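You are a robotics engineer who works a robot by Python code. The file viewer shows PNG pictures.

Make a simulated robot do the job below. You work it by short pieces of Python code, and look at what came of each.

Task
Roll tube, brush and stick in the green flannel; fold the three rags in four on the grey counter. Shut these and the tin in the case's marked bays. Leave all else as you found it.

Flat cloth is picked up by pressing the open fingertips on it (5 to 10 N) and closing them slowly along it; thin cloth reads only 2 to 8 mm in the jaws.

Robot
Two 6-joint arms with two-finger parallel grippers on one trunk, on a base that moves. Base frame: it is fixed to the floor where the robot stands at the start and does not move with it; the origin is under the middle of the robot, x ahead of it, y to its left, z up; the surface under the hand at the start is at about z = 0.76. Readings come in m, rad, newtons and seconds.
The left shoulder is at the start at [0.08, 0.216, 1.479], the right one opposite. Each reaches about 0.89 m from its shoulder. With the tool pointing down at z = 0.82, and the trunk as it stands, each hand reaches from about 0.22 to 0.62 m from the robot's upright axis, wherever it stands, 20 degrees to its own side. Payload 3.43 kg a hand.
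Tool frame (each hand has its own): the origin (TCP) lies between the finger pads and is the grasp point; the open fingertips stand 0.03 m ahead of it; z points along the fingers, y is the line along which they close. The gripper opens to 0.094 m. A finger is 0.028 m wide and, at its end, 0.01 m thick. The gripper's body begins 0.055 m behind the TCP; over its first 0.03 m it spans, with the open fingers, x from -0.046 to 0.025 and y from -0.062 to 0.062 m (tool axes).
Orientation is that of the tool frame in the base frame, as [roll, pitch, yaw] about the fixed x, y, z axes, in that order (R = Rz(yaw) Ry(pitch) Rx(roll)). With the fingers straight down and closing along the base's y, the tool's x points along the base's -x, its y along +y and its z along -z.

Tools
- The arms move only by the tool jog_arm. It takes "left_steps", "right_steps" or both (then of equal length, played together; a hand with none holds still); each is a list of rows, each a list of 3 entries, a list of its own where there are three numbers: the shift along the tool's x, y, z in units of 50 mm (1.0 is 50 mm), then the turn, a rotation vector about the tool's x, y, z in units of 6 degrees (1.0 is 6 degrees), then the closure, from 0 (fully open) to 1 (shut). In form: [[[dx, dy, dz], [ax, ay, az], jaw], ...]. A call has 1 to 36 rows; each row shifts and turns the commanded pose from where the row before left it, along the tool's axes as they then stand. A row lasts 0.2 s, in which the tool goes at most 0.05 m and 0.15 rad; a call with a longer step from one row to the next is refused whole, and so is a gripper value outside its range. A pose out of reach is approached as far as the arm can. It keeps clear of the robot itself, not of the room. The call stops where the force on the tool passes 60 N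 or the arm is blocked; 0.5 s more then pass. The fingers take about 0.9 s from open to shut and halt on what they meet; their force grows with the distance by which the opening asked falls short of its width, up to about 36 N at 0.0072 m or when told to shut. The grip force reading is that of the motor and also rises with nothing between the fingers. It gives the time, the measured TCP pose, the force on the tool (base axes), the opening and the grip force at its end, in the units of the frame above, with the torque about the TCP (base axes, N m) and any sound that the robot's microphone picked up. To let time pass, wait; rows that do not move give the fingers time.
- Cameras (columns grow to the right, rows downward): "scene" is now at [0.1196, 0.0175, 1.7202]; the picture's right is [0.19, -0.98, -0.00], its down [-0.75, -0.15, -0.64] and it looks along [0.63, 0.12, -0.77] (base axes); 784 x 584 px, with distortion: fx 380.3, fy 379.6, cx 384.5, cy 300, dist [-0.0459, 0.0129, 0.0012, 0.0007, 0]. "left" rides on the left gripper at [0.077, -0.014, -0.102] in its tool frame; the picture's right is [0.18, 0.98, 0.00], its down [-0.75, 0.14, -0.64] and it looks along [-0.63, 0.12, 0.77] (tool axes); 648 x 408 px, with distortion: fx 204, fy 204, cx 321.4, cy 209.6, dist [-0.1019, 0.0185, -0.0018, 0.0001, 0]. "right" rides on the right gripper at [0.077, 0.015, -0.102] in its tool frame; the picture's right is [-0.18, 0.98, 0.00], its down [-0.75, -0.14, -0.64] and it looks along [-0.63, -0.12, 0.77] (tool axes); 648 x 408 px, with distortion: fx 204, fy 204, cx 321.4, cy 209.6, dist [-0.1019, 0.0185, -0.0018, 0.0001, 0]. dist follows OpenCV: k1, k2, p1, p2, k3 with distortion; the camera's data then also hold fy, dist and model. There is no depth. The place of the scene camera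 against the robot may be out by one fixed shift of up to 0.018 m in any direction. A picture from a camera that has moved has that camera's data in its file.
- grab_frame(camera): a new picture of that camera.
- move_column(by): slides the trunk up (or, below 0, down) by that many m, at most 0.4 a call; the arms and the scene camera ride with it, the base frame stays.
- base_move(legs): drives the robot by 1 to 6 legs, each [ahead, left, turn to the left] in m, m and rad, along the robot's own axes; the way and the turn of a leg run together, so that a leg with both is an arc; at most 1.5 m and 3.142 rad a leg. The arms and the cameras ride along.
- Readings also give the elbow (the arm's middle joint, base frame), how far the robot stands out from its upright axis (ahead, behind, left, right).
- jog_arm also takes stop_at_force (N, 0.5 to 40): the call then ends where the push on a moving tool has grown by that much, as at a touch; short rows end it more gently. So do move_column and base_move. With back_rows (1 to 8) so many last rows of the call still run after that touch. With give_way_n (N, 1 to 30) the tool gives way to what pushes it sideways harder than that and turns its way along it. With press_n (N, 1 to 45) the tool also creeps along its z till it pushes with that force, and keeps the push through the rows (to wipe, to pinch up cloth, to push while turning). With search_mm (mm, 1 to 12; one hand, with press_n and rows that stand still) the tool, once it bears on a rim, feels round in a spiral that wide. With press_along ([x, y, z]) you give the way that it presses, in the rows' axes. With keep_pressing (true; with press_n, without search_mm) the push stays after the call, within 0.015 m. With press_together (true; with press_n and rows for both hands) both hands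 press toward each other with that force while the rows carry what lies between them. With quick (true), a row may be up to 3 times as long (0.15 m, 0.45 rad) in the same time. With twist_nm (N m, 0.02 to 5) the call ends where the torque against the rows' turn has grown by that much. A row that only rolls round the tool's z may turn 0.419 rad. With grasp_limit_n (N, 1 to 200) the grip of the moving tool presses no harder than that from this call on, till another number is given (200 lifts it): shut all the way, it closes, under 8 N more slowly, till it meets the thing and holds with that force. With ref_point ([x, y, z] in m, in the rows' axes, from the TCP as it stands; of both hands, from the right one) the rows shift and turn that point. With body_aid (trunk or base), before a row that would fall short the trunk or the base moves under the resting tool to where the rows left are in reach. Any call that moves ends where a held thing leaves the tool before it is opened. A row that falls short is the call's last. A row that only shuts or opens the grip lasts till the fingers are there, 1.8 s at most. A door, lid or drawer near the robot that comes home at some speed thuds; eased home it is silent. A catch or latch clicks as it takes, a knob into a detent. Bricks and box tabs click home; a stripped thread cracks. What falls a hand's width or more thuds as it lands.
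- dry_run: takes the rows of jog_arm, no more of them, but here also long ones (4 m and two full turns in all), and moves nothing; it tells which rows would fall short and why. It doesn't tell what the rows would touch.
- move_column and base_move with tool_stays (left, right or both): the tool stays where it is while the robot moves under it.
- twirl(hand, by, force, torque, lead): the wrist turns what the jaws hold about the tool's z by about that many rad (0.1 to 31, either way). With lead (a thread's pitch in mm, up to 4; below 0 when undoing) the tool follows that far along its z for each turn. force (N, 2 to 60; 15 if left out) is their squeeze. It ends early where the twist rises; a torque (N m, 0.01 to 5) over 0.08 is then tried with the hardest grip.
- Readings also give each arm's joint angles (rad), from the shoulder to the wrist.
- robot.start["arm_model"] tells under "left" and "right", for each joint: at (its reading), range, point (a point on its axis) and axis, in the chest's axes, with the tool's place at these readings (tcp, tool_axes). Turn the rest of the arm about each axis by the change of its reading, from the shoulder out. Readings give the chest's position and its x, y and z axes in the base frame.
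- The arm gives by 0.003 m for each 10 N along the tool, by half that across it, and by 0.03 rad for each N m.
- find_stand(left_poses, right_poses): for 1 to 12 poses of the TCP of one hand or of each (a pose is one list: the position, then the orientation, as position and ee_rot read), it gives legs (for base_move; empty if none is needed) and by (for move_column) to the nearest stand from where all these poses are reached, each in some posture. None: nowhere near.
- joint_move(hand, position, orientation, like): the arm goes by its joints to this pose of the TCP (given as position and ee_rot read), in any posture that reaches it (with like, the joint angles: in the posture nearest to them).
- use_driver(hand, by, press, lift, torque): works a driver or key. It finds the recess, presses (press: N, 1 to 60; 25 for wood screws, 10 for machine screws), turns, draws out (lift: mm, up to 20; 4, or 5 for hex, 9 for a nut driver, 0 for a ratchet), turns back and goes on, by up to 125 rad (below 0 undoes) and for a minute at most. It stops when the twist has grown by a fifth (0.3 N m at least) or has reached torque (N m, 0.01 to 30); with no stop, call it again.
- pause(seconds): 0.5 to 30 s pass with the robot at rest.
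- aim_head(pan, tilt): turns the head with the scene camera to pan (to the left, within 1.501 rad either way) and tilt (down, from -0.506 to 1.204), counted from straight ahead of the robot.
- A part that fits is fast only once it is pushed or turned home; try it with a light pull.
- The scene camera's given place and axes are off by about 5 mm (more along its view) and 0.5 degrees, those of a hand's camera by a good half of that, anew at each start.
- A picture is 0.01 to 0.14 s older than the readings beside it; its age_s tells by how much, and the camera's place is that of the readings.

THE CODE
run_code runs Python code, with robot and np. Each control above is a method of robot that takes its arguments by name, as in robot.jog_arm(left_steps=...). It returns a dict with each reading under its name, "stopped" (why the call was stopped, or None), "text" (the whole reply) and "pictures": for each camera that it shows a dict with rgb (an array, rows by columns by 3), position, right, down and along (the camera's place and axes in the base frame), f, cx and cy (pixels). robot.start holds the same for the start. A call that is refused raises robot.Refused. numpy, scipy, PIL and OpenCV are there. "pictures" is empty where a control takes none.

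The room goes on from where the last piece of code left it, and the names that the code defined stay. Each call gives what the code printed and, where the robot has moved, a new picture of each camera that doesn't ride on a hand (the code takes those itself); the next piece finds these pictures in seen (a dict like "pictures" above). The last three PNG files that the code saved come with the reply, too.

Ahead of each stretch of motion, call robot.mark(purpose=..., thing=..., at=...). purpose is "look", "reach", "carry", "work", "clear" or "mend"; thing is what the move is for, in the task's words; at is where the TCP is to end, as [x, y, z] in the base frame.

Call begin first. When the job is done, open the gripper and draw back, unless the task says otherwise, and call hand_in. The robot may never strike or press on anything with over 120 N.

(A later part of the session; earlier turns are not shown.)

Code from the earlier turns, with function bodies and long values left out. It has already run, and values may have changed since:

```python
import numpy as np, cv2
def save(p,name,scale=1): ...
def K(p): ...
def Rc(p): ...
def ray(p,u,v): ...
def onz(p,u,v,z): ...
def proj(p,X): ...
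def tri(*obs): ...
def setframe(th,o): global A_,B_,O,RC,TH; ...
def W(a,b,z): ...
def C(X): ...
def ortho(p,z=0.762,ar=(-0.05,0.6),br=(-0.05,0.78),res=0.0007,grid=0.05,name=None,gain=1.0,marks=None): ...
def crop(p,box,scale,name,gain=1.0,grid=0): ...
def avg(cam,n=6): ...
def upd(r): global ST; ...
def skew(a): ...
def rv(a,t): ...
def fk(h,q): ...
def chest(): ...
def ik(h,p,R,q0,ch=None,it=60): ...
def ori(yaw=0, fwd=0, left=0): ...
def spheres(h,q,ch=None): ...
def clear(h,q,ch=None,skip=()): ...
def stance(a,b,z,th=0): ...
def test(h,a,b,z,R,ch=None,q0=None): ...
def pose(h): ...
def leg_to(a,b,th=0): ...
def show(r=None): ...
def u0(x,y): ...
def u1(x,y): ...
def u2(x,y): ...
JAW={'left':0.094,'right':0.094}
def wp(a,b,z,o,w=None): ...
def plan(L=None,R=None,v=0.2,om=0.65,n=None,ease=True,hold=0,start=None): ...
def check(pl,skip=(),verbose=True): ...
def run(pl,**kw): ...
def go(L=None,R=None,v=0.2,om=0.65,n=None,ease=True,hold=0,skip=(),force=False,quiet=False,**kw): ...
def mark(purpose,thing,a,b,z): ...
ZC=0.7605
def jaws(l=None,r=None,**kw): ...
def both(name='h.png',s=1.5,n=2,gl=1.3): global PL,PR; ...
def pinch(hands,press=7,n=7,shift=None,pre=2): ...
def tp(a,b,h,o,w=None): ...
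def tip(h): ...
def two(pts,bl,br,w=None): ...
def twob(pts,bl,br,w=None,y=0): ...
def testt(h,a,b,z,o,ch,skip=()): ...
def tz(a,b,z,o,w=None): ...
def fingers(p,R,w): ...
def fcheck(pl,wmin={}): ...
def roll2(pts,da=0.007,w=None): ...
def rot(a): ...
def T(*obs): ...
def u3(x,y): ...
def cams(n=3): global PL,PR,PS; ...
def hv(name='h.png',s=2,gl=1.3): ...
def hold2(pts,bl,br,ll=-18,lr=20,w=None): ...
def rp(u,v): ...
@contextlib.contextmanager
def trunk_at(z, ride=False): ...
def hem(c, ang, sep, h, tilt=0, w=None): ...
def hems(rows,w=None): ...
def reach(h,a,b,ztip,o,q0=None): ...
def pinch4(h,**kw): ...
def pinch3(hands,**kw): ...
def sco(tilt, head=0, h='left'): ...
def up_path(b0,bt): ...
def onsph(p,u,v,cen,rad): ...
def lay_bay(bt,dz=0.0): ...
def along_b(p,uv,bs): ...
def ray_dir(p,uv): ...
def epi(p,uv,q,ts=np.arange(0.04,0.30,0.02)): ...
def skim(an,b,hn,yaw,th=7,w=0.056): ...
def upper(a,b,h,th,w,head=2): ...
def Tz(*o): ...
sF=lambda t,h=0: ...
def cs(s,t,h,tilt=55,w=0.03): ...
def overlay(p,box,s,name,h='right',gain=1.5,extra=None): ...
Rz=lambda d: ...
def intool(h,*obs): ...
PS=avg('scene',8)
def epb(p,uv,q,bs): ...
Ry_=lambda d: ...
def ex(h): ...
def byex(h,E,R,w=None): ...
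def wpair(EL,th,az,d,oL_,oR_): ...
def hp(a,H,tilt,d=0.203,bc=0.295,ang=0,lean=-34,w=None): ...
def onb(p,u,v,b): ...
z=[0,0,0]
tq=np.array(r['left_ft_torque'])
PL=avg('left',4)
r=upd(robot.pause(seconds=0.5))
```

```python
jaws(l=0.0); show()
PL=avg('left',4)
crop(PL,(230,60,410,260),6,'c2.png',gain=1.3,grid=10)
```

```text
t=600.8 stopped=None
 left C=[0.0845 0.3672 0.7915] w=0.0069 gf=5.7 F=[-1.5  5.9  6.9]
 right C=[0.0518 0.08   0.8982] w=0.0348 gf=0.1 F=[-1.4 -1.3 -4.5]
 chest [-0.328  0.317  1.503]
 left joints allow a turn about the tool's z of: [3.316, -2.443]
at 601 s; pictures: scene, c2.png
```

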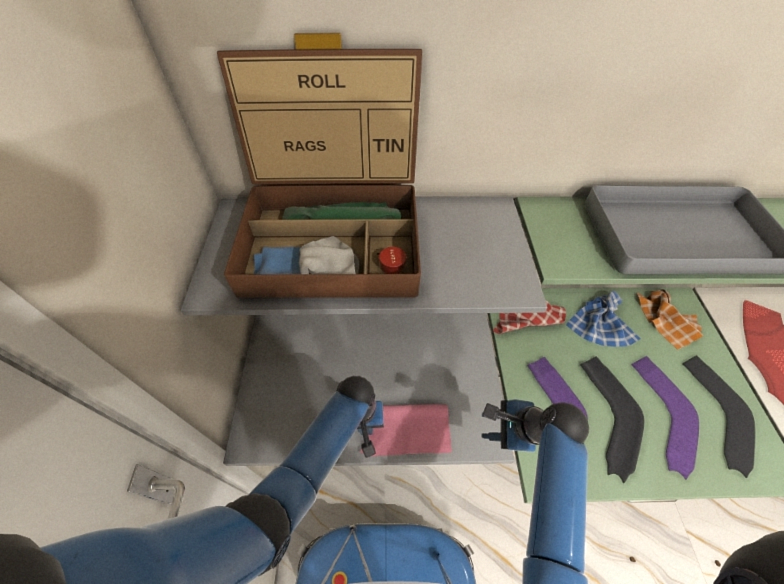

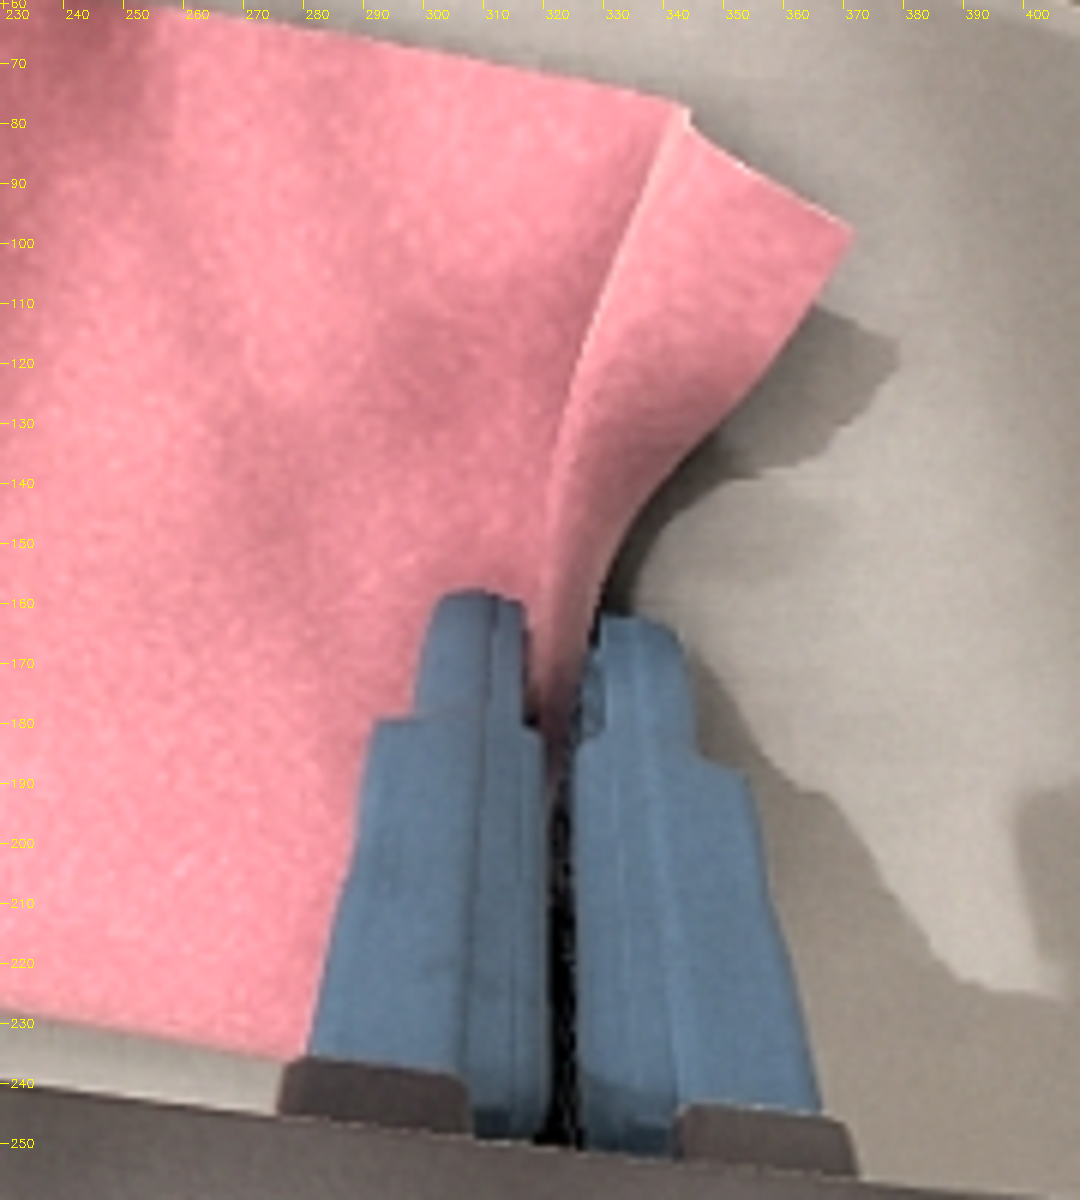

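```python
z=[0,0,0]
r=robot.jog_arm(left_steps=[[z,z,1-0.0035/0.094],[z,z,1.0],[z,z,1.0]]); upd(r); JAW['left']=0.0; show(r)
PL=avg('left',4)
crop(PL,(230,60,410,260),6,'c2.png',gain=1.3,grid=10)
```

```text
t=603.2 stopped=None
 left C=[0.0848 0.3672 0.7919] w=0.0042 gf=36.4 F=[-0.9  2.8  1.5]
 right C=[0.0521 0.0799 0.898 ] w=0.0348 gf=0.1 F=[-1.4 -1.3 -4.6]
 chest [-0.328  0.316  1.503]
 left joints allow a turn about the tool's z of: [3.316, -2.443]
at 603 s; pictures: scene, c2.png
```

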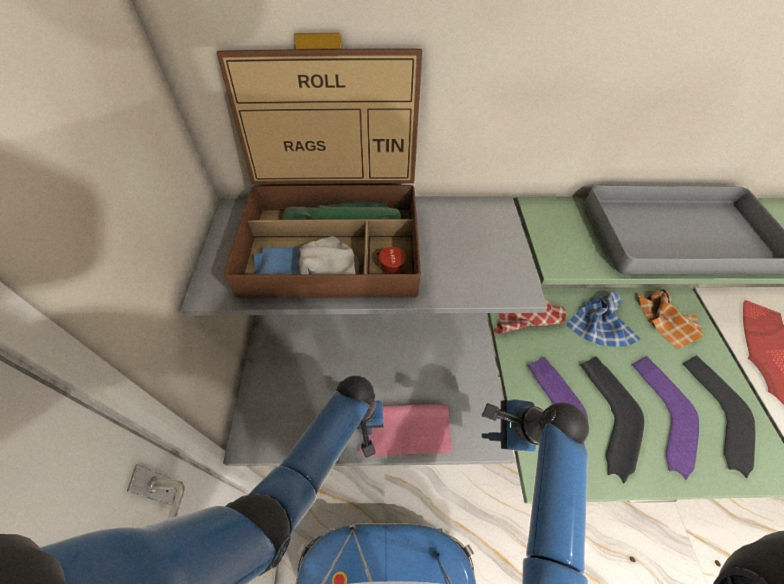

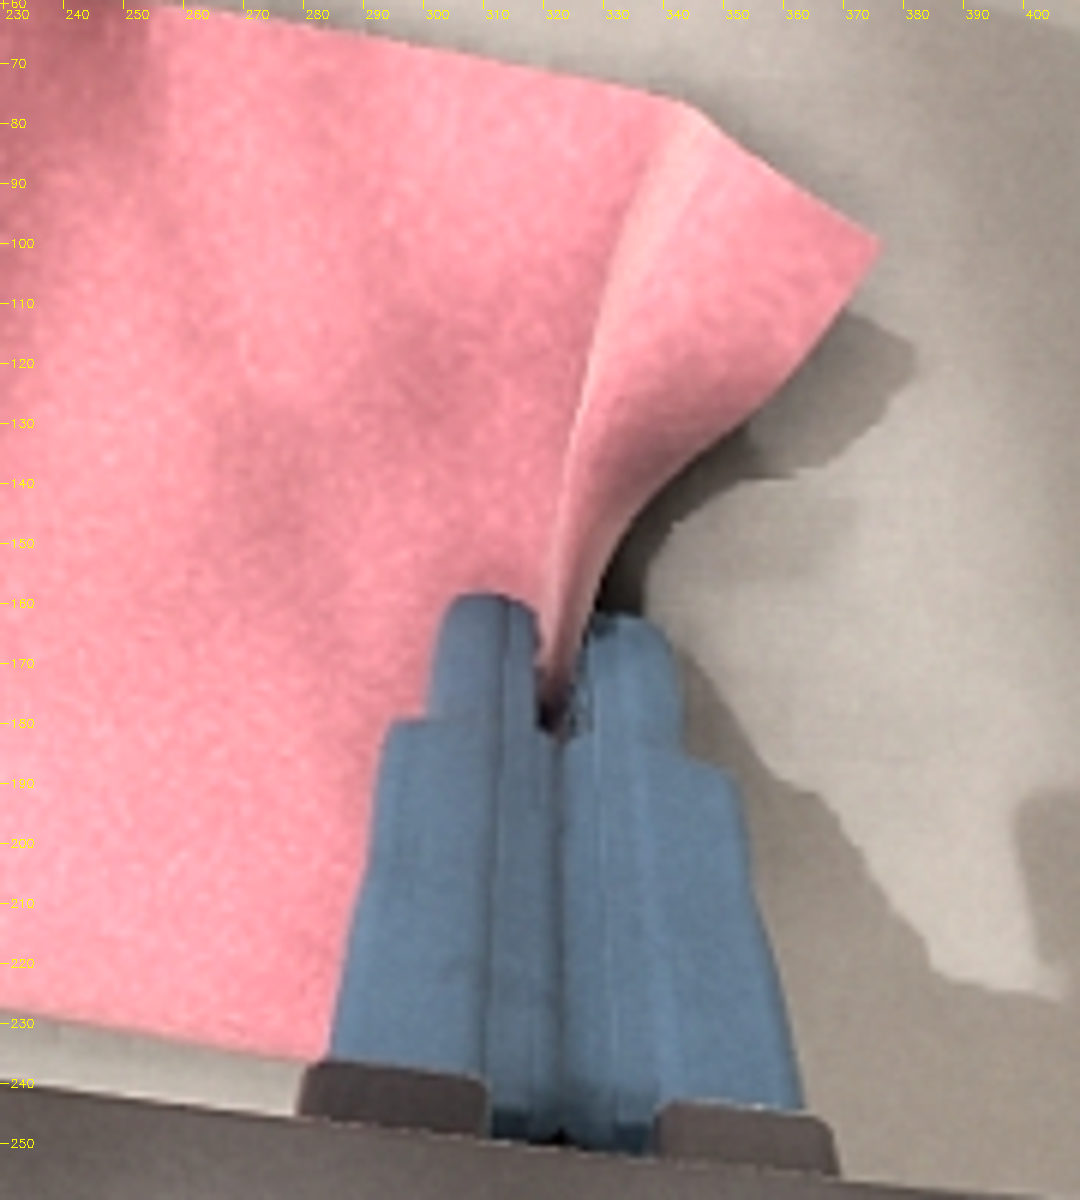

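```python
assert JAW['left']==0.0
Lw=[tp(0.086,0.358,0.045,(0,0,-2)),tp(0.092,0.352,0.135,(-16,3,0)),tp(0.108,0.385,0.212,(-56,9,0)),tp(0.118,0.41,0.238,(-90,13,0))]
L2=[tp(0.10,0.41,0.225,(-90,13,0)),tp(0.068,0.41,0.198,(-90,13,0)),tp(0.02,0.41,0.16,(-90,12,0)),tp(-0.032,0.41,0.118,(-90,8,0)),tp(-0.07,0.41,0.082,(-90,4,0))]
L3=[tp(-0.03,0.41,0.09,(-90,-3,0)),tp(0.02,0.41,0.07,(-90,-12,0)),tp(0.06,0.41,0.03,(-90,-20,0))]
ok=check(plan(L=Lw+L2+L3,v=0.13,om=0.6))
if ok:
    mark('work','pink rag',0.11,0.41,ZC+0.267)
    go(L=Lw,v=0.15,om=0.6,hold=2)
    cams(4)
    hv('h.png',2)
    crop(PS,(260,320,460,480),5,'c3.png',gain=1.3,grid=20)
```

```text
left rows 33 ikerr 0.0000@27 clear (0.033, 'body-shelf', 14) dq 0.19 qend [-0.31  0.25  0.95  0.1  -1.54 -1.29]
arm-arm (0.147, 'body', 'cam', 6)
left rows 19 ikerr 0.0000@17 clear (0.034, 'body-shelf', 13) dq 0.14 qend [-0.37 -0.02  1.99 -0.08 -1.75 -1.22]
arm-arm (0.147, 'body', 'cam', 6)
t=607.1 stopped=None
 left C=[0.1096 0.4081 1.0253] w=0.0040 gf=36.2 F=[-1.9  0.8  1.4]
 right C=[0.0522 0.08   0.898 ] w=0.0348 gf=0.0 F=[-1.5 -1.3 -4.1]
 chest [-0.328  0.316  1.503]
 left joints allow a turn about the tool's z of: [1.745, -4.189]
at 607 s; pictures: scene, h.png, c3.png
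```

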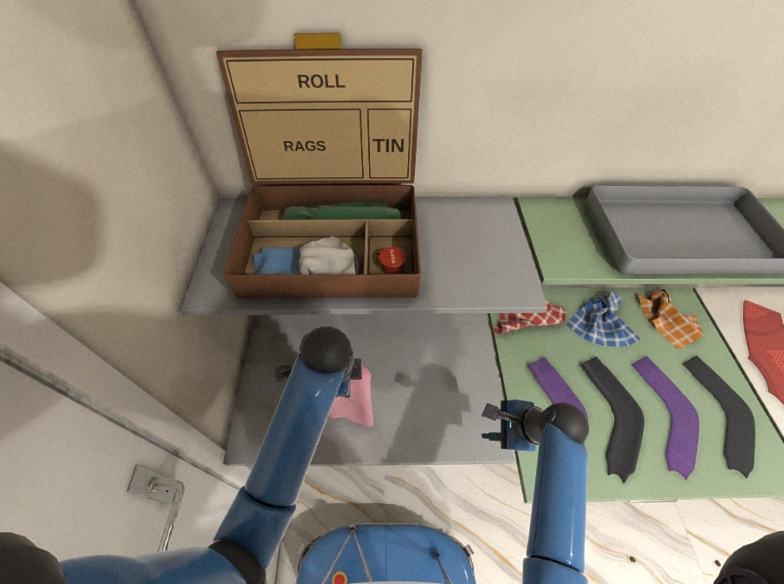

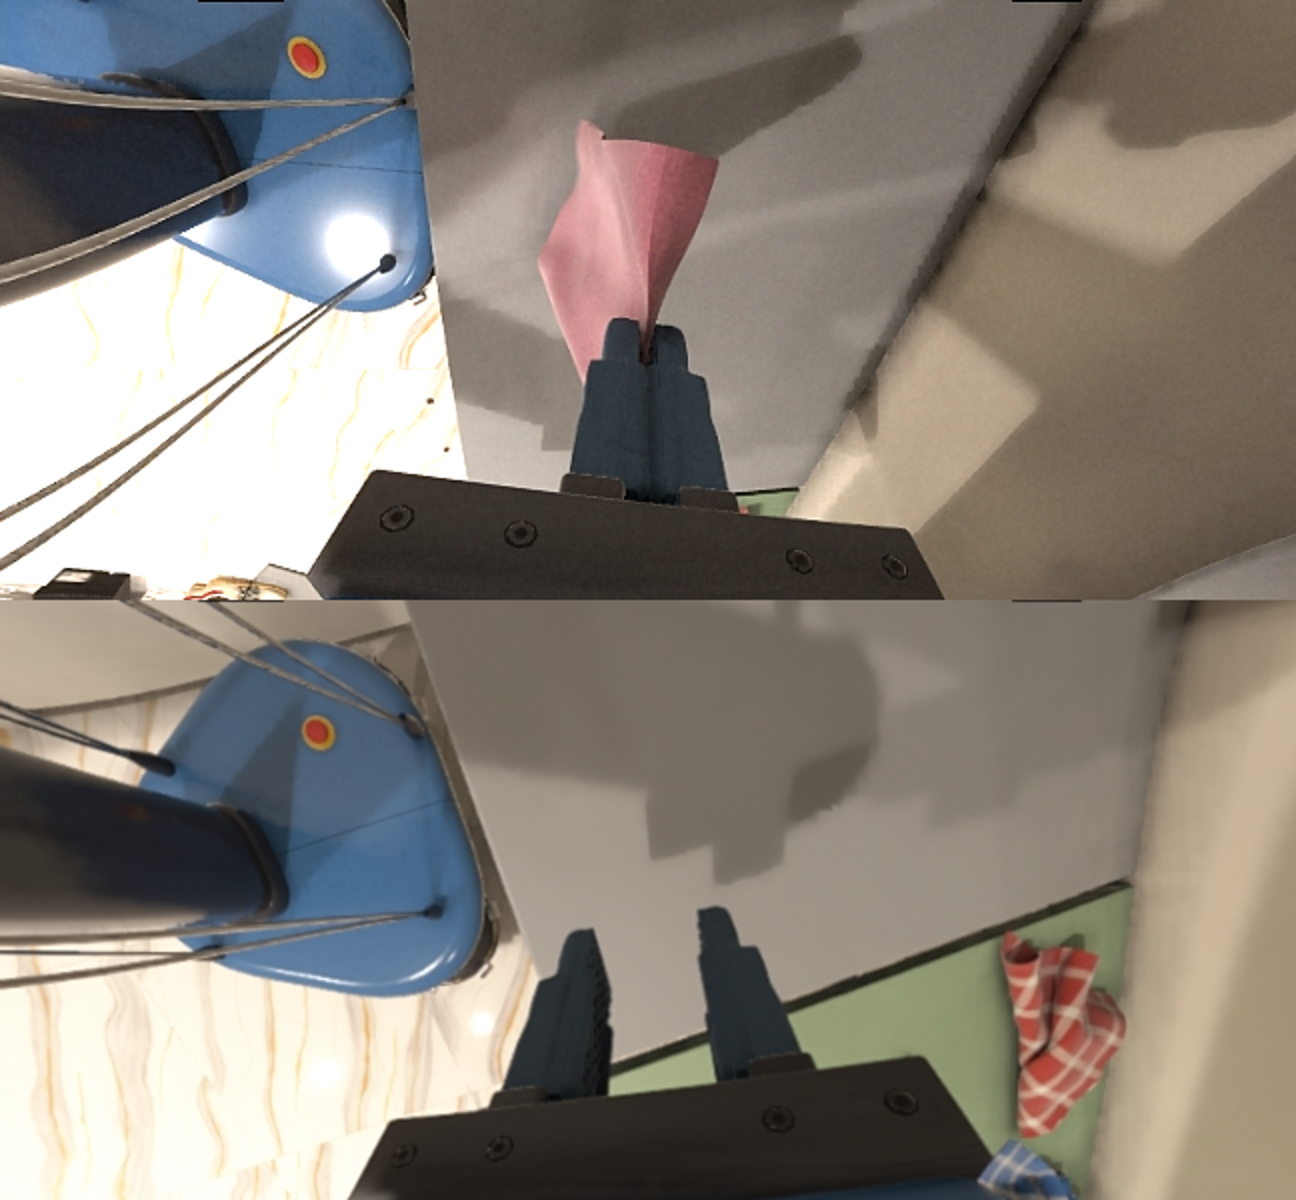

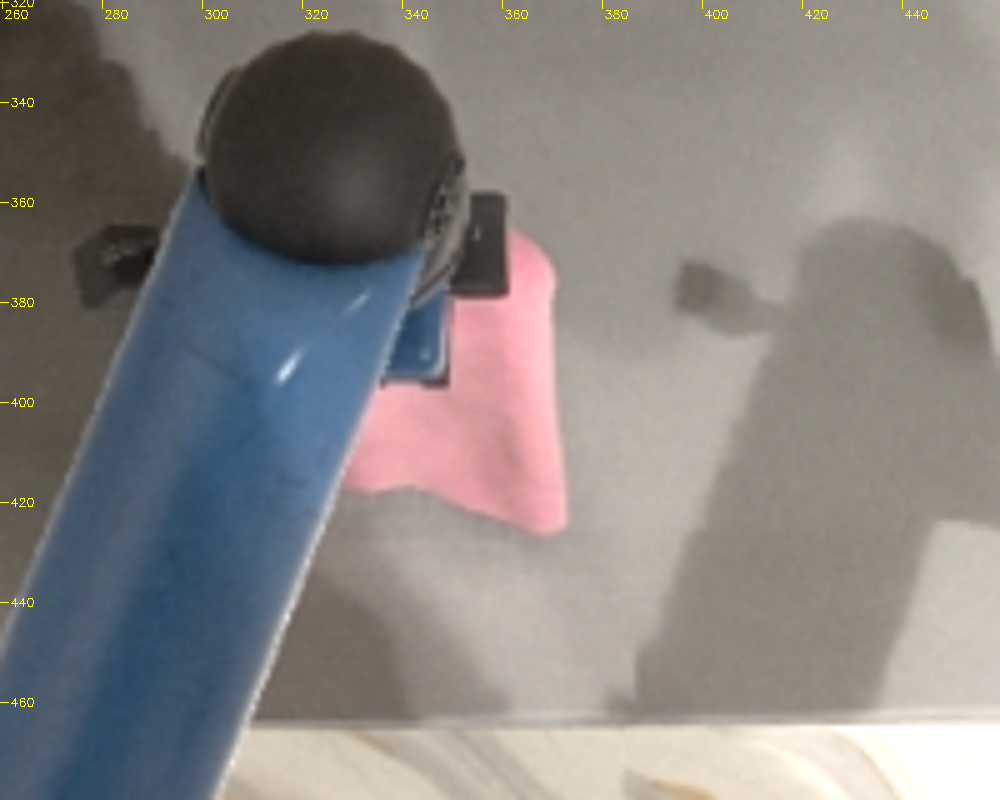

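```python
crop(PL,(255,45,375,200),7,'c2.png',gain=1.4,grid=10)
epi(PL,(269.5,132),[PS],np.arange(0,0.07,0.01))
epi(PL,(293,190),[PS],np.arange(0,0.07,0.01))
epi(PL,(292,61),[PS],np.arange(0,0.24,0.03))
epi(PS,(371,426),[PL],np.arange(0,0.07,0.01))
epi(PS,(342,417),[PL],np.arange(0,0.07,0.01))
```

```text
0.0 [0.088 0.351 0.   ] [array([371., 426.])]
0.01 [0.087 0.354 0.01 ] [array([370., 425.])]
0.02 [0.087 0.358 0.02 ] [array([368., 424.])]
0.03 [0.086 0.362 0.03 ] [array([367., 423.])]
0.04 [0.086 0.365 0.04 ] [array([365., 422.])]
0.05 [0.086 0.369 0.05 ] [array([363., 421.])]
0.06 [0.085 0.373 0.06 ] [array([361., 420.])]
0.07 [0.085 0.377 0.07 ] [array([360., 419.])]
0.0 [0.142 0.227 0.   ] [array([419., 406.])]
0.01 [0.14  0.234 0.01 ] [array([416., 405.])]
0.02 [0.138 0.241 0.02 ] [array([414., 405.])]
0.03 [0.136 0.248 0.03 ] [array([411., 404.])]
0.04 [0.134 0.256 0.04 ] [array([409., 403.])]
0.05 [0.132 0.263 0.05 ] [array([406., 403.])]
0.06 [0.13 0.27 0.06] [array([403., 402.])]
0.07 [0.128 0.277 0.07 ] [array([401., 401.])]
0.0 [0.115 0.463 0.   ] [array([329., 415.])]
0.03 [0.112 0.464 0.03 ] [array([326., 413.])]
0.06 [0.108 0.466 0.06 ] [array([324., 410.])]
0.09 [0.105 0.468 0.09 ] [array([321., 407.])]
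0.12 [0.101 0.47  0.12 ] [array([319., 404.])]
0.15 [0.098 0.472 0.15 ] [array([316., 401.])]
0.18 [0.094 0.474 0.18 ] [array([313., 398.])]
0.21 [0.09  0.476 0.21 ] [array([309., 394.])]
0.0 [0.088 0.352 0.   ] [array([270., 132.])]
0.01 [0.085 0.351 0.01 ] [array([268., 134.])]
0.02 [0.082 0.351 0.02 ] [array([266., 136.])]
0.03 [0.079 0.35  0.03 ] [array([265., 138.])]
0.04 [0.076 0.35  0.04 ] [array([263., 141.])]
0.05 [0.073 0.35  0.05 ] [array([261., 144.])]
0.06 [0.07  0.349 0.06 ] [array([259., 146.])]
0.07 [0.067 0.349 0.07 ] [array([256., 149.])]
0.0 [0.111 0.427 0.   ] [array([287.,  86.])]
0.01 [0.108 0.426 0.01 ] [array([285.,  88.])]
0.02 [0.105 0.425 0.02 ] [array([284.,  90.])]
0.03 [0.101 0.424 0.03 ] [array([282.,  91.])]
0.04 [0.098 0.423 0.04 ] [array([280.,  93.])]
0.05 [0.095 0.422 0.05 ] [array([278.,  96.])]
0.06 [0.092 0.42  0.06 ] [array([276.,  98.])]
0.07 [0.088 0.419 0.07 ] [array([274., 100.])]
at 607 s; pictures: c2.png
```

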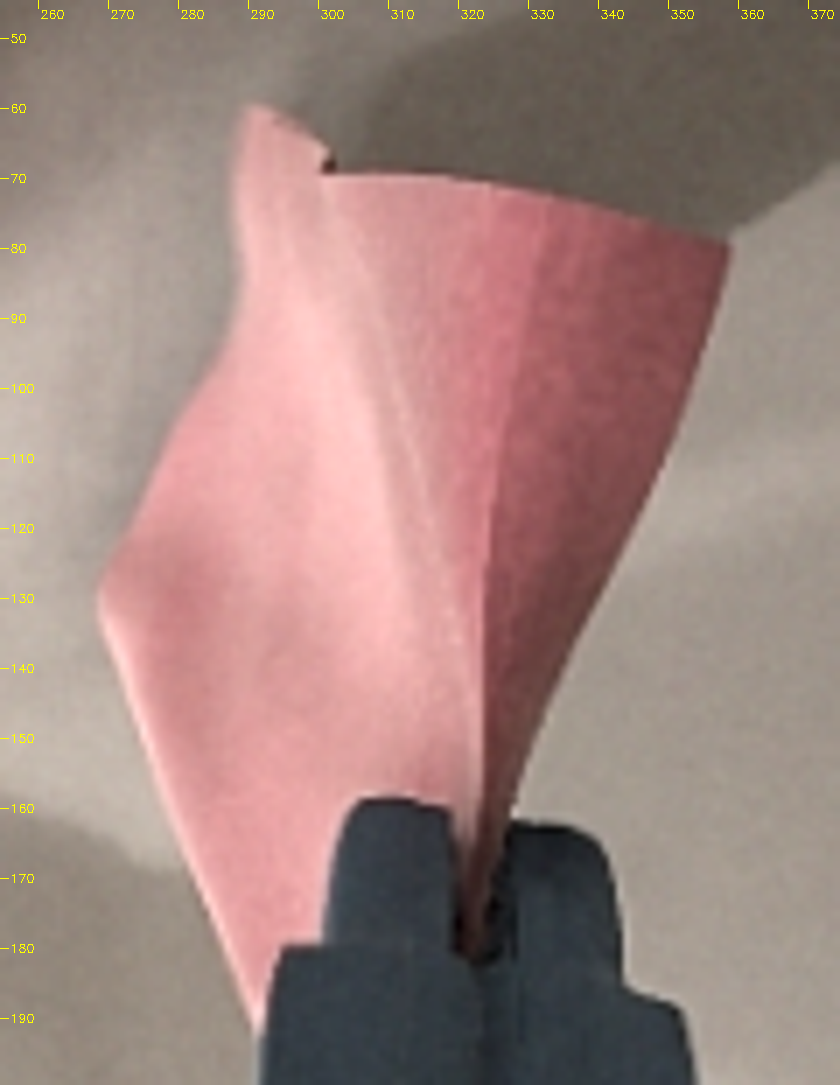

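```python
L2=[tp(0.136,0.41,0.234,(-90,17,0)),tp(0.126,0.41,0.221,(-90,17,0)),tp(0.09,0.41,0.20,(-90,15,0)),tp(0.04,0.41,0.162,(-90,12,0)),tp(-0.018,0.41,0.118,(-90,8,0)),tp(-0.06,0.41,0.084,(-90,4,0))]
mark('work','pink rag',-0.062,0.41,ZC+0.114)
go(L=L2,v=0.12,om=0.6,hold=1)
cams(4)
crop(PL,(230,45,480,230),5,'c2.png',gain=1.4,grid=10)
ortho(PS,z=ZC+0.003,ar=(-0.1,0.2),br=(0.25,0.55),res=0.0004,grid=0.02,name='o.png',gain=1.3)
ortho(PL,z=ZC+0.003,ar=(-0.1,0.2),br=(0.25,0.55),res=0.0004,grid=0.02,name='o2.png',gain=1.3)
```

```text
left rows 13 ikerr 0.0000@9 clear (0.028, 'body-shelf', 1) dq 0.06 qend [-0.62 -0.38  1.83 -0.04 -1.4  -0.95]
arm-arm (0.219, 'body', 'cam', 5)
t=610.2 stopped=None
 left C=[-0.0624  0.4108  0.8743] w=0.0040 gf=36.4 F=[0.  0.9 2.9]
 right C=[0.0521 0.0799 0.898 ] w=0.0348 gf=0.1 F=[-0.9  0.  -2.8]
 chest [-0.328  0.316  1.503]
 left joints allow a turn about the tool's z of: [1.92, -3.84]
at 610 s; pictures: scene, c2.png, o.png, o2.png
```

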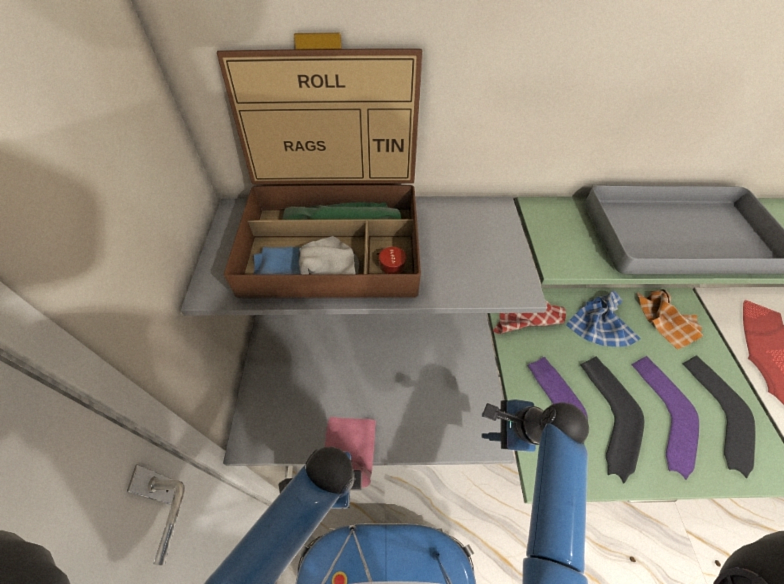

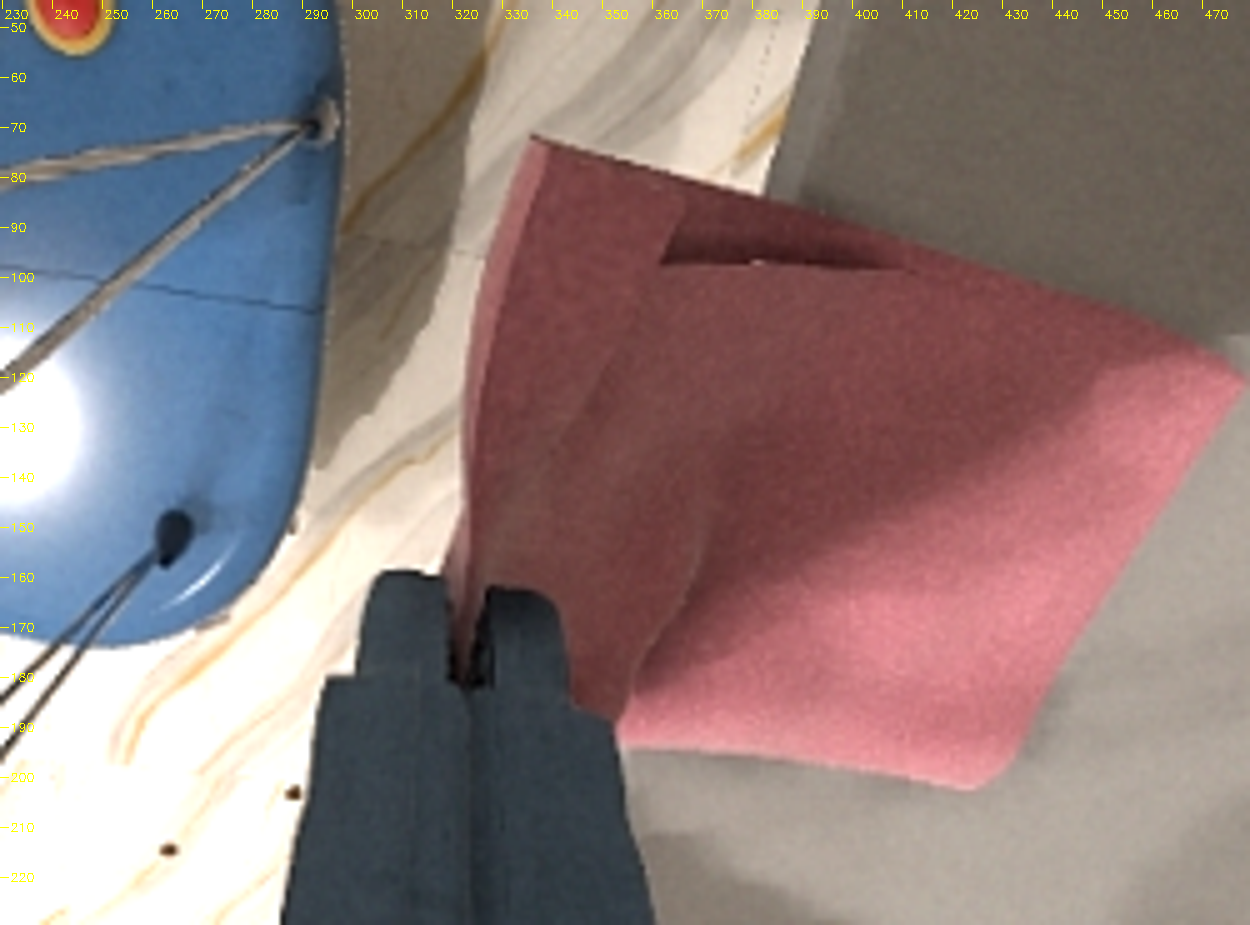

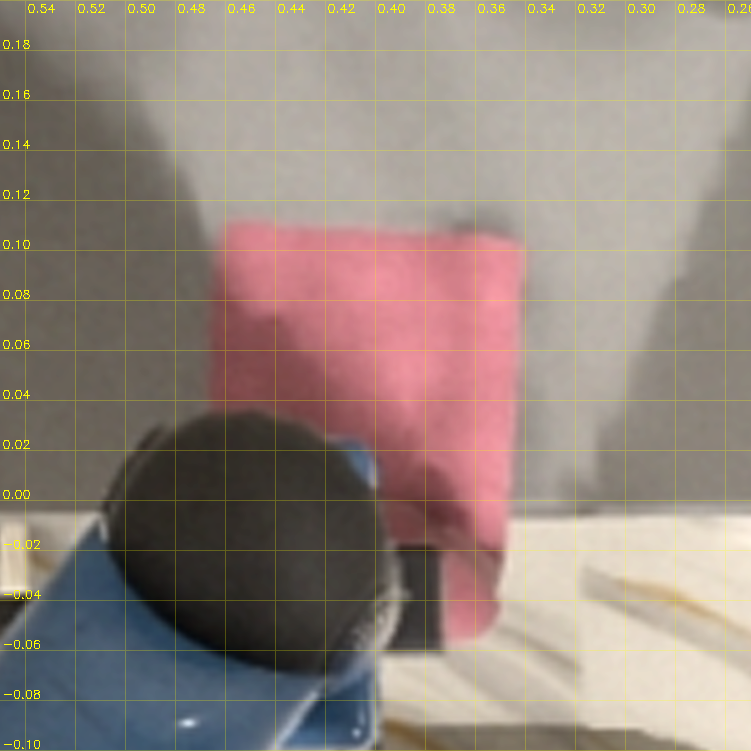

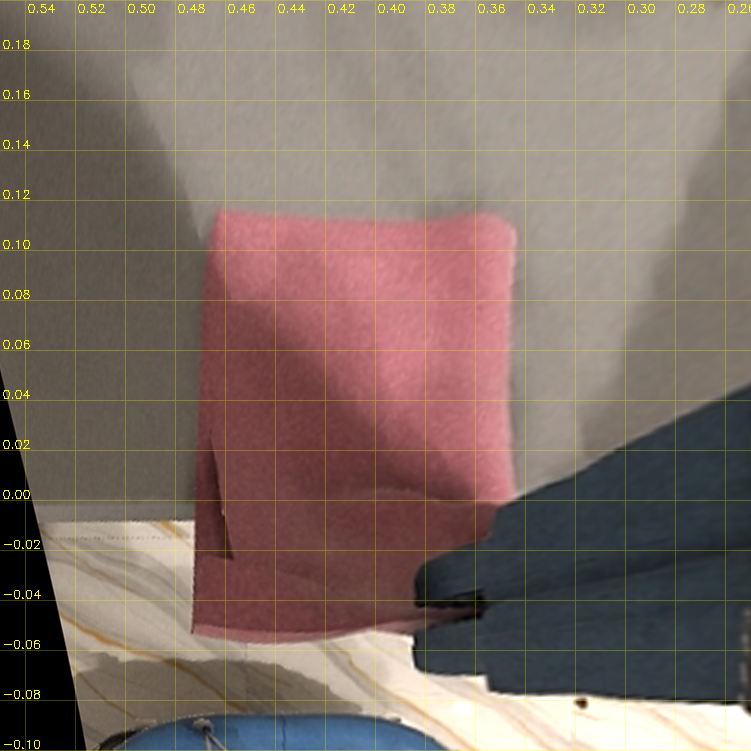

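```python
L3=[tp(-0.083,0.41,0.083,(-90,3,0)),tp(-0.04,0.409,0.089,(-91,-4,0)),tp(0.008,0.407,0.070,(-92,-13,0)),tp(0.044,0.405,0.033,(-92,-21,0))]
mark('work','pink rag',0.055,0.405,ZC+0.061)
go(L=L3,v=0.085,om=0.5,hold=1)
cams(5)
crop(PL,(200,45,420,230),5.5,'c2.png',gain=1.4,grid=10)
ortho(PS,z=ZC+0.003,ar=(-0.1,0.2),br=(0.25,0.55),res=0.0004,grid=0.02,name='o.png',gain=1.3)
ortho(PL,z=ZC+0.003,ar=(-0.1,0.2),br=(0.25,0.55),res=0.0004,grid=0.02,name='o2.png',gain=1.3)
```

```text
left rows 13 ikerr 0.0001@2 clear (0.054, 'upper-lwall', 2) dq 0.14 qend [-0.33  0.21  1.01  0.11 -1.57 -1.3 ]
arm-arm (0.221, 'fore', 'cam', 8)
t=613.2 stopped=None
 left C=[0.0543 0.4048 0.8219] w=0.0040 gf=35.6 F=[0.1 1.4 1.1]
 right C=[0.0519 0.0799 0.8981] w=0.0348 gf=0.1 F=[-0.4  0.7 -3.1]
 chest [-0.328  0.316  1.503]
 left joints allow a turn about the tool's z of: [1.571, -4.189]
at 613 s; pictures: scene, c2.png, o.png, o2.png
```

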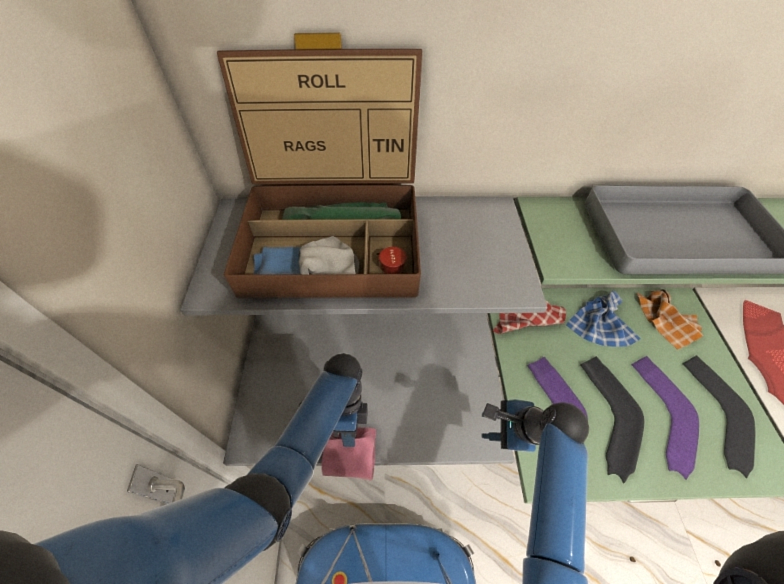

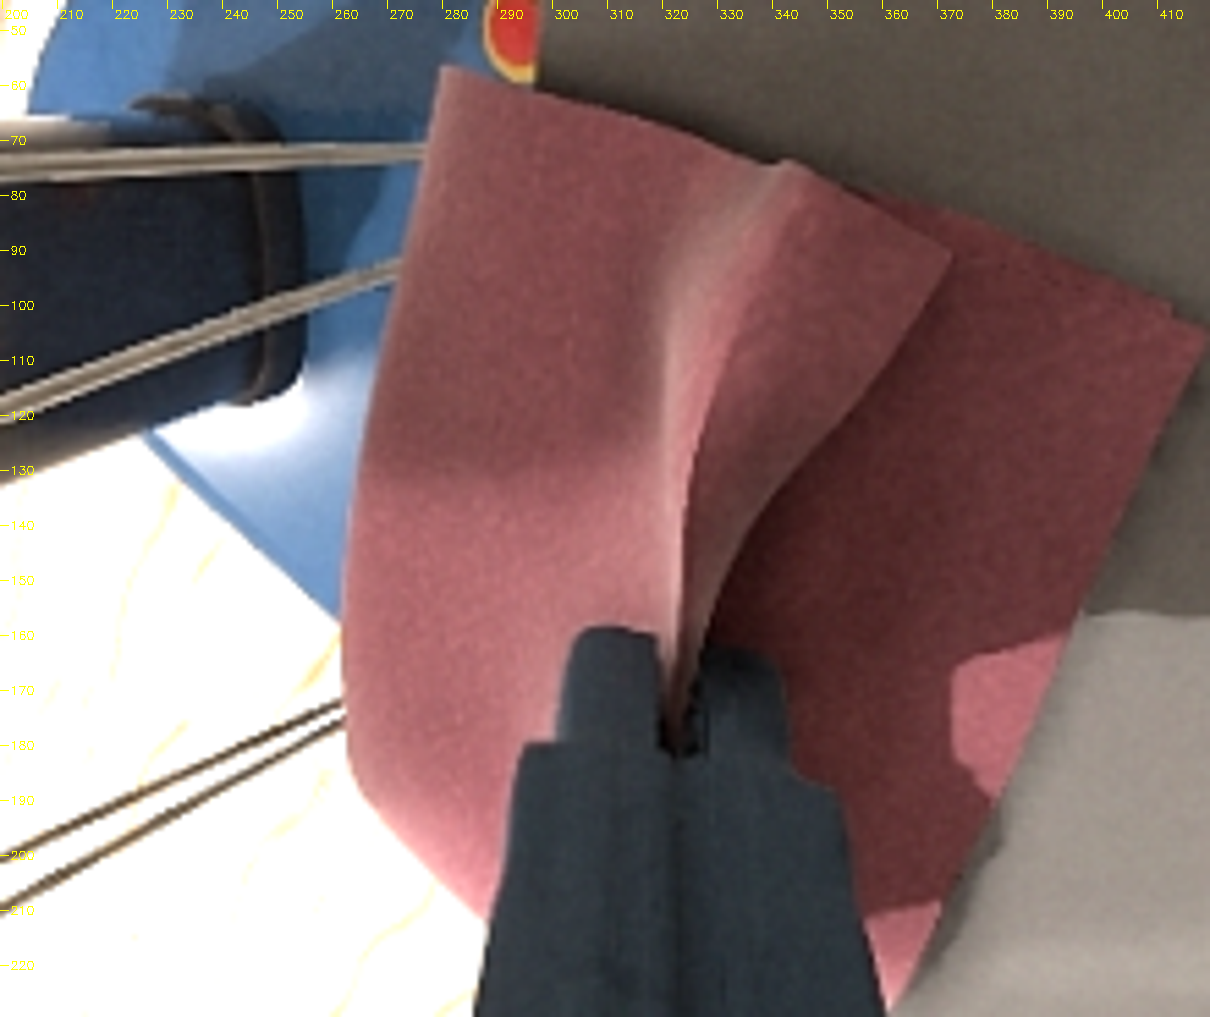

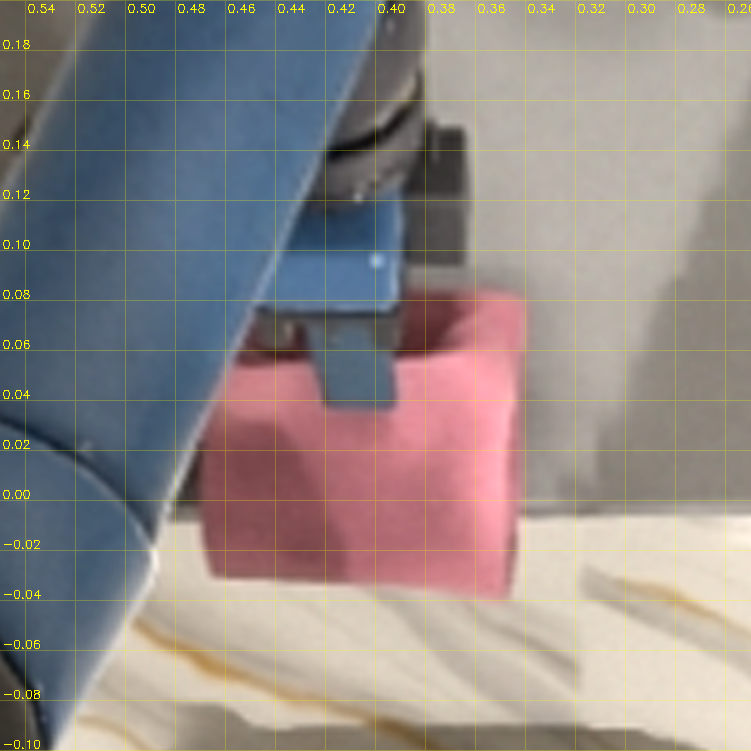

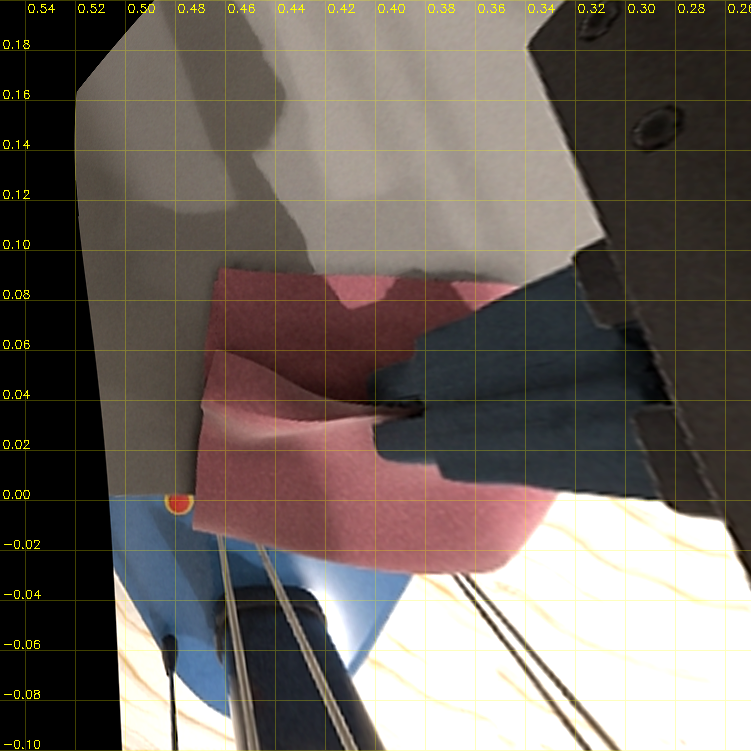

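```python
crop(PS,(310,420,390,490),12,'c3.png',gain=1.3,grid=10)
print(T((PL,280,57),(PS,322.5,475)))
print(T((PL,264,187),(PS,372.5,478)))
print(T((PL,372,91),(PS,325,440)))
epi(PL,(372,91),[PS],np.arange(0,0.05,0.01))
```

```text
(array([-0.026,  0.47 , -0.023]), [0.0012, 0.0012])
(array([-0.034,  0.345, -0.005]), [0.0014, 0.0014])
(array([ 0.057,  0.465, -0.008]), [0.0035, 0.0035])
0.0 [0.06  0.463 0.   ] [array([327., 437.])]
0.01 [0.061 0.464 0.01 ] [array([326., 435.])]
0.02 [0.062 0.466 0.02 ] [array([325., 434.])]
0.03 [0.063 0.467 0.03 ] [array([324., 432.])]
0.04 [0.065 0.468 0.04 ] [array([323., 430.])]
at 613 s; pictures: c3.png
```

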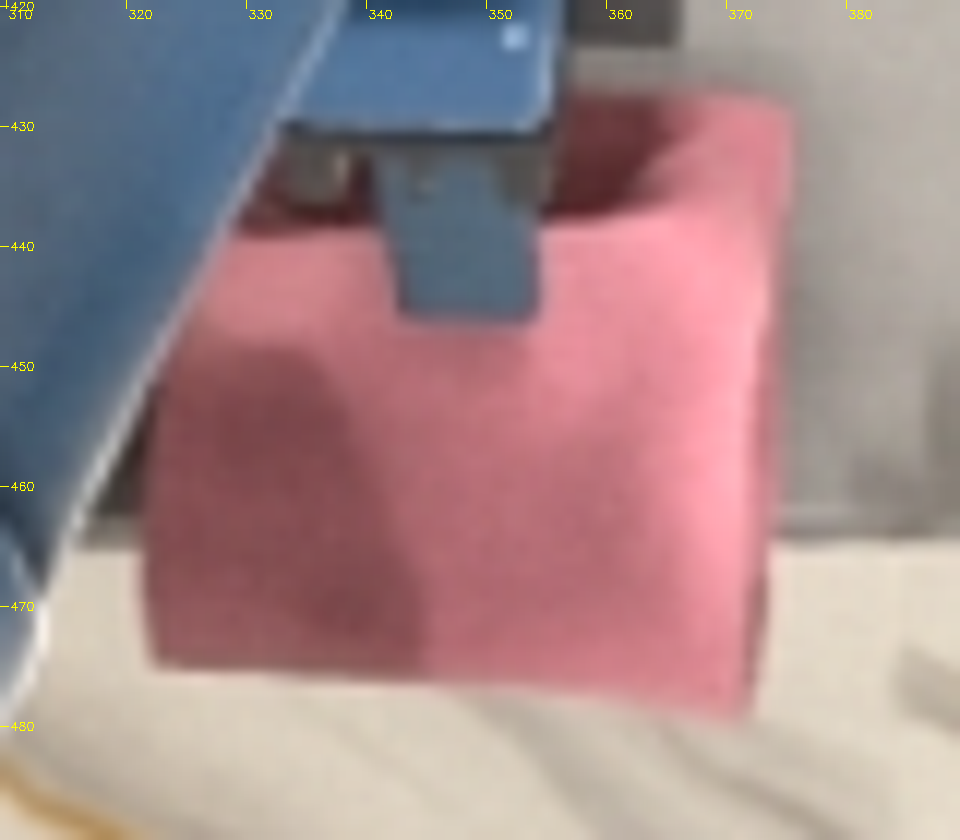

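```python
go(L=[tp(0.053,0.405,0.027,(-95,-22,0))],v=0.05,quiet=True)
mark('clear','pink rag',0.0,0.405,ZC+0.10)
go(L=[tp(0.069,0.404,0.023,(-95,-22,0),0.036)],n=3,ease=False,quiet=True)
go(L=[tp(0.085,0.404,0.055,(-94,-16,0),0.05),tp(0.04,0.405,0.085,(-92,8,0),0.06),tp(-0.025,0.405,0.072,(-91,30,0),0.07),tp(-0.052,0.405,0.04,sco(42,-2),0.072)],v=0.14,om=0.65)
cams(5)
crop(PL,(230,45,450,260),5,'c2.png',gain=1.4,grid=10)
ortho(PS,z=ZC+0.003,ar=(-0.1,0.2),br=(0.25,0.55),res=0.0004,grid=0.02,name='o.png',gain=1.3)
ortho(PL,z=ZC+0.003,ar=(-0.1,0.2),br=(0.25,0.55),res=0.0004,grid=0.02,name='o2.png',gain=1.3)
```

```text
left rows 11 ikerr 0.0001@3 clear (-0.002, 'upper-lwall', 10) dq 0.32 qend [-1.26 -0.47  1.53 -0.87 -0.97  0.13]
arm-arm (0.217, 'body', 'cam', 6)
left rows 11 ikerr 0.0001@3 clear (-0.002, 'upper-lwall', 10) dq 0.32 qend [-1.26 -0.47  1.53 -0.87 -0.97  0.13]
arm-arm (0.217, 'body', 'cam', 6)
Traceback (most recent call last):
  File "code297", line 4, in <module>
    go(L=[tp(0.085,0.404,0.055,(-94,-16,0),0.05),tp(0.04,0.405,0.085,(-92,8,0),0.06),tp(-0.025,0.405,0.072,(-91,30,0),0.07),tp(-0.052,0.405,0.04,sco(42,-2),0.072)],v=0.14,om=0.65)
    ~~^^^^^^^^^^^^^^^^^^^^^^^^^^^^^^^^^^^^^^^^^^^^^^^^^^^^^^^^^^^^^^^^^^^^^^^^^^^^^^^^^^^^^^^^^^^^^^^^^^^^^^^^^^^^^^^^^^^^^^^^^^^^^^^^^^^^^^^^^^^^^^^^^^^^^^^^^^^^^^^^^^^^^^^^^^^^^
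  File "code10", line 71, in go
    check(pl,skip); raise Exception('plan not clear')
                    ^^^^^^^^^^^^^^^^^^^^^^^^^^^^^^^^^
Exception: plan not clear
at 615 s; pictures: scene
```

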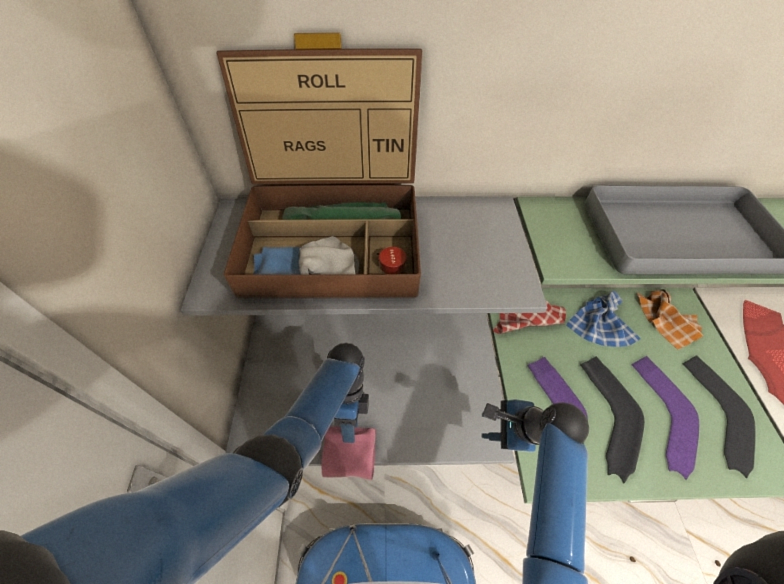

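```python
show()
ch=stance(-0.3275,0.316,1.503)
for hd in (0,-6,-12,-18):
    for t in (36,42,48):
        print(hd,t,[testt('left',a,0.408,ZC+h,sco(t,hd),ch,('counter',))[:2] for a,h in((-0.05,0.035),(-0.03,0.005),(0.0,0.007))])
cams(4)
crop(PL,(200,45,420,230),5.5,'c2.png',gain=1.4,grid=10)
```

```text
t=615.1 stopped=None
 left C=[0.0805 0.4042 0.8115] w=0.0360 gf=0.0 F=[-0.8  1.5  0. ]
 right C=[0.0522 0.0799 0.8979] w=0.0348 gf=0.1 F=[-1.2  1.  -3.1]
 chest [-0.327  0.316  1.503]
 left joints allow a turn about the tool's z of: [1.571, -4.363]
0 36 [('ok ', (0.007, 'upper-lwall')), ('ok ', (0.036, 'upper-lwall')), ('ok ', (0.056, 'upper-lwall'))]
0 42 [('ok ', (0.004, 'upper-lwall')), ('ok ', (0.033, 'upper-lwall')), ('ok ', (0.051, 'upper-lwall'))]
0 48 [('ok ', (0.007, 'upper-lwall')), ('ok ', (0.036, 'upper-lwall')), ('ok ', (0.051, 'upper-lwall'))]
-6 36 [('ok ', (0.002, 'upper-lwall')), ('ok ', (0.032, 'upper-lwall')), ('ok ', (0.054, 'upper-lwall'))]
-6 42 [('ok ', (-0.005, 'upper-lwall')), ('ok ', (0.026, 'upper-lwall')), ('ok ', (0.048, 'upper-lwall'))]
-6 48 [('ok ', (-0.006, 'upper-lwall')), ('ok ', (0.026, 'upper-lwall')), ('ok ', (0.045, 'upper-lwall'))]
-12 36 [('ok ', (0.0, 'upper-lwall')), ('ok ', (0.033, 'upper-lwall')), ('ok ', (0.056, 'upper-lwall'))]
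-12 42 [('ok ', (-0.01, 'upper-lwall')), ('ok ', (0.024, 'upper-lwall')), ('ok ', (0.049, 'upper-lwall'))]
-12 48 [('ok ', (-0.015, 'upper-lwall')), ('ok ', (0.02, 'upper-lwall')), ('ok ', (0.044, 'upper-lwall'))]
-18 36 [('ok ', (0.004, 'upper-lwall')), ('ok ', (0.037, 'upper-lwall')), ('ok ', (0.061, 'upper-lwall'))]
-18 42 [('ok ', (-0.008, 'upper-lwall')), ('ok ', (0.028, 'upper-lwall')), ('ok ', (0.055, 'upper-lwall'))]
-18 48 [('ok ', (-0.017, 'upper-lwall')), ('ok ', (0.022, 'upper-lwall')), ('ok ', (0.05, 'upper-lwall'))]
at 615 s; pictures: c2.png
```

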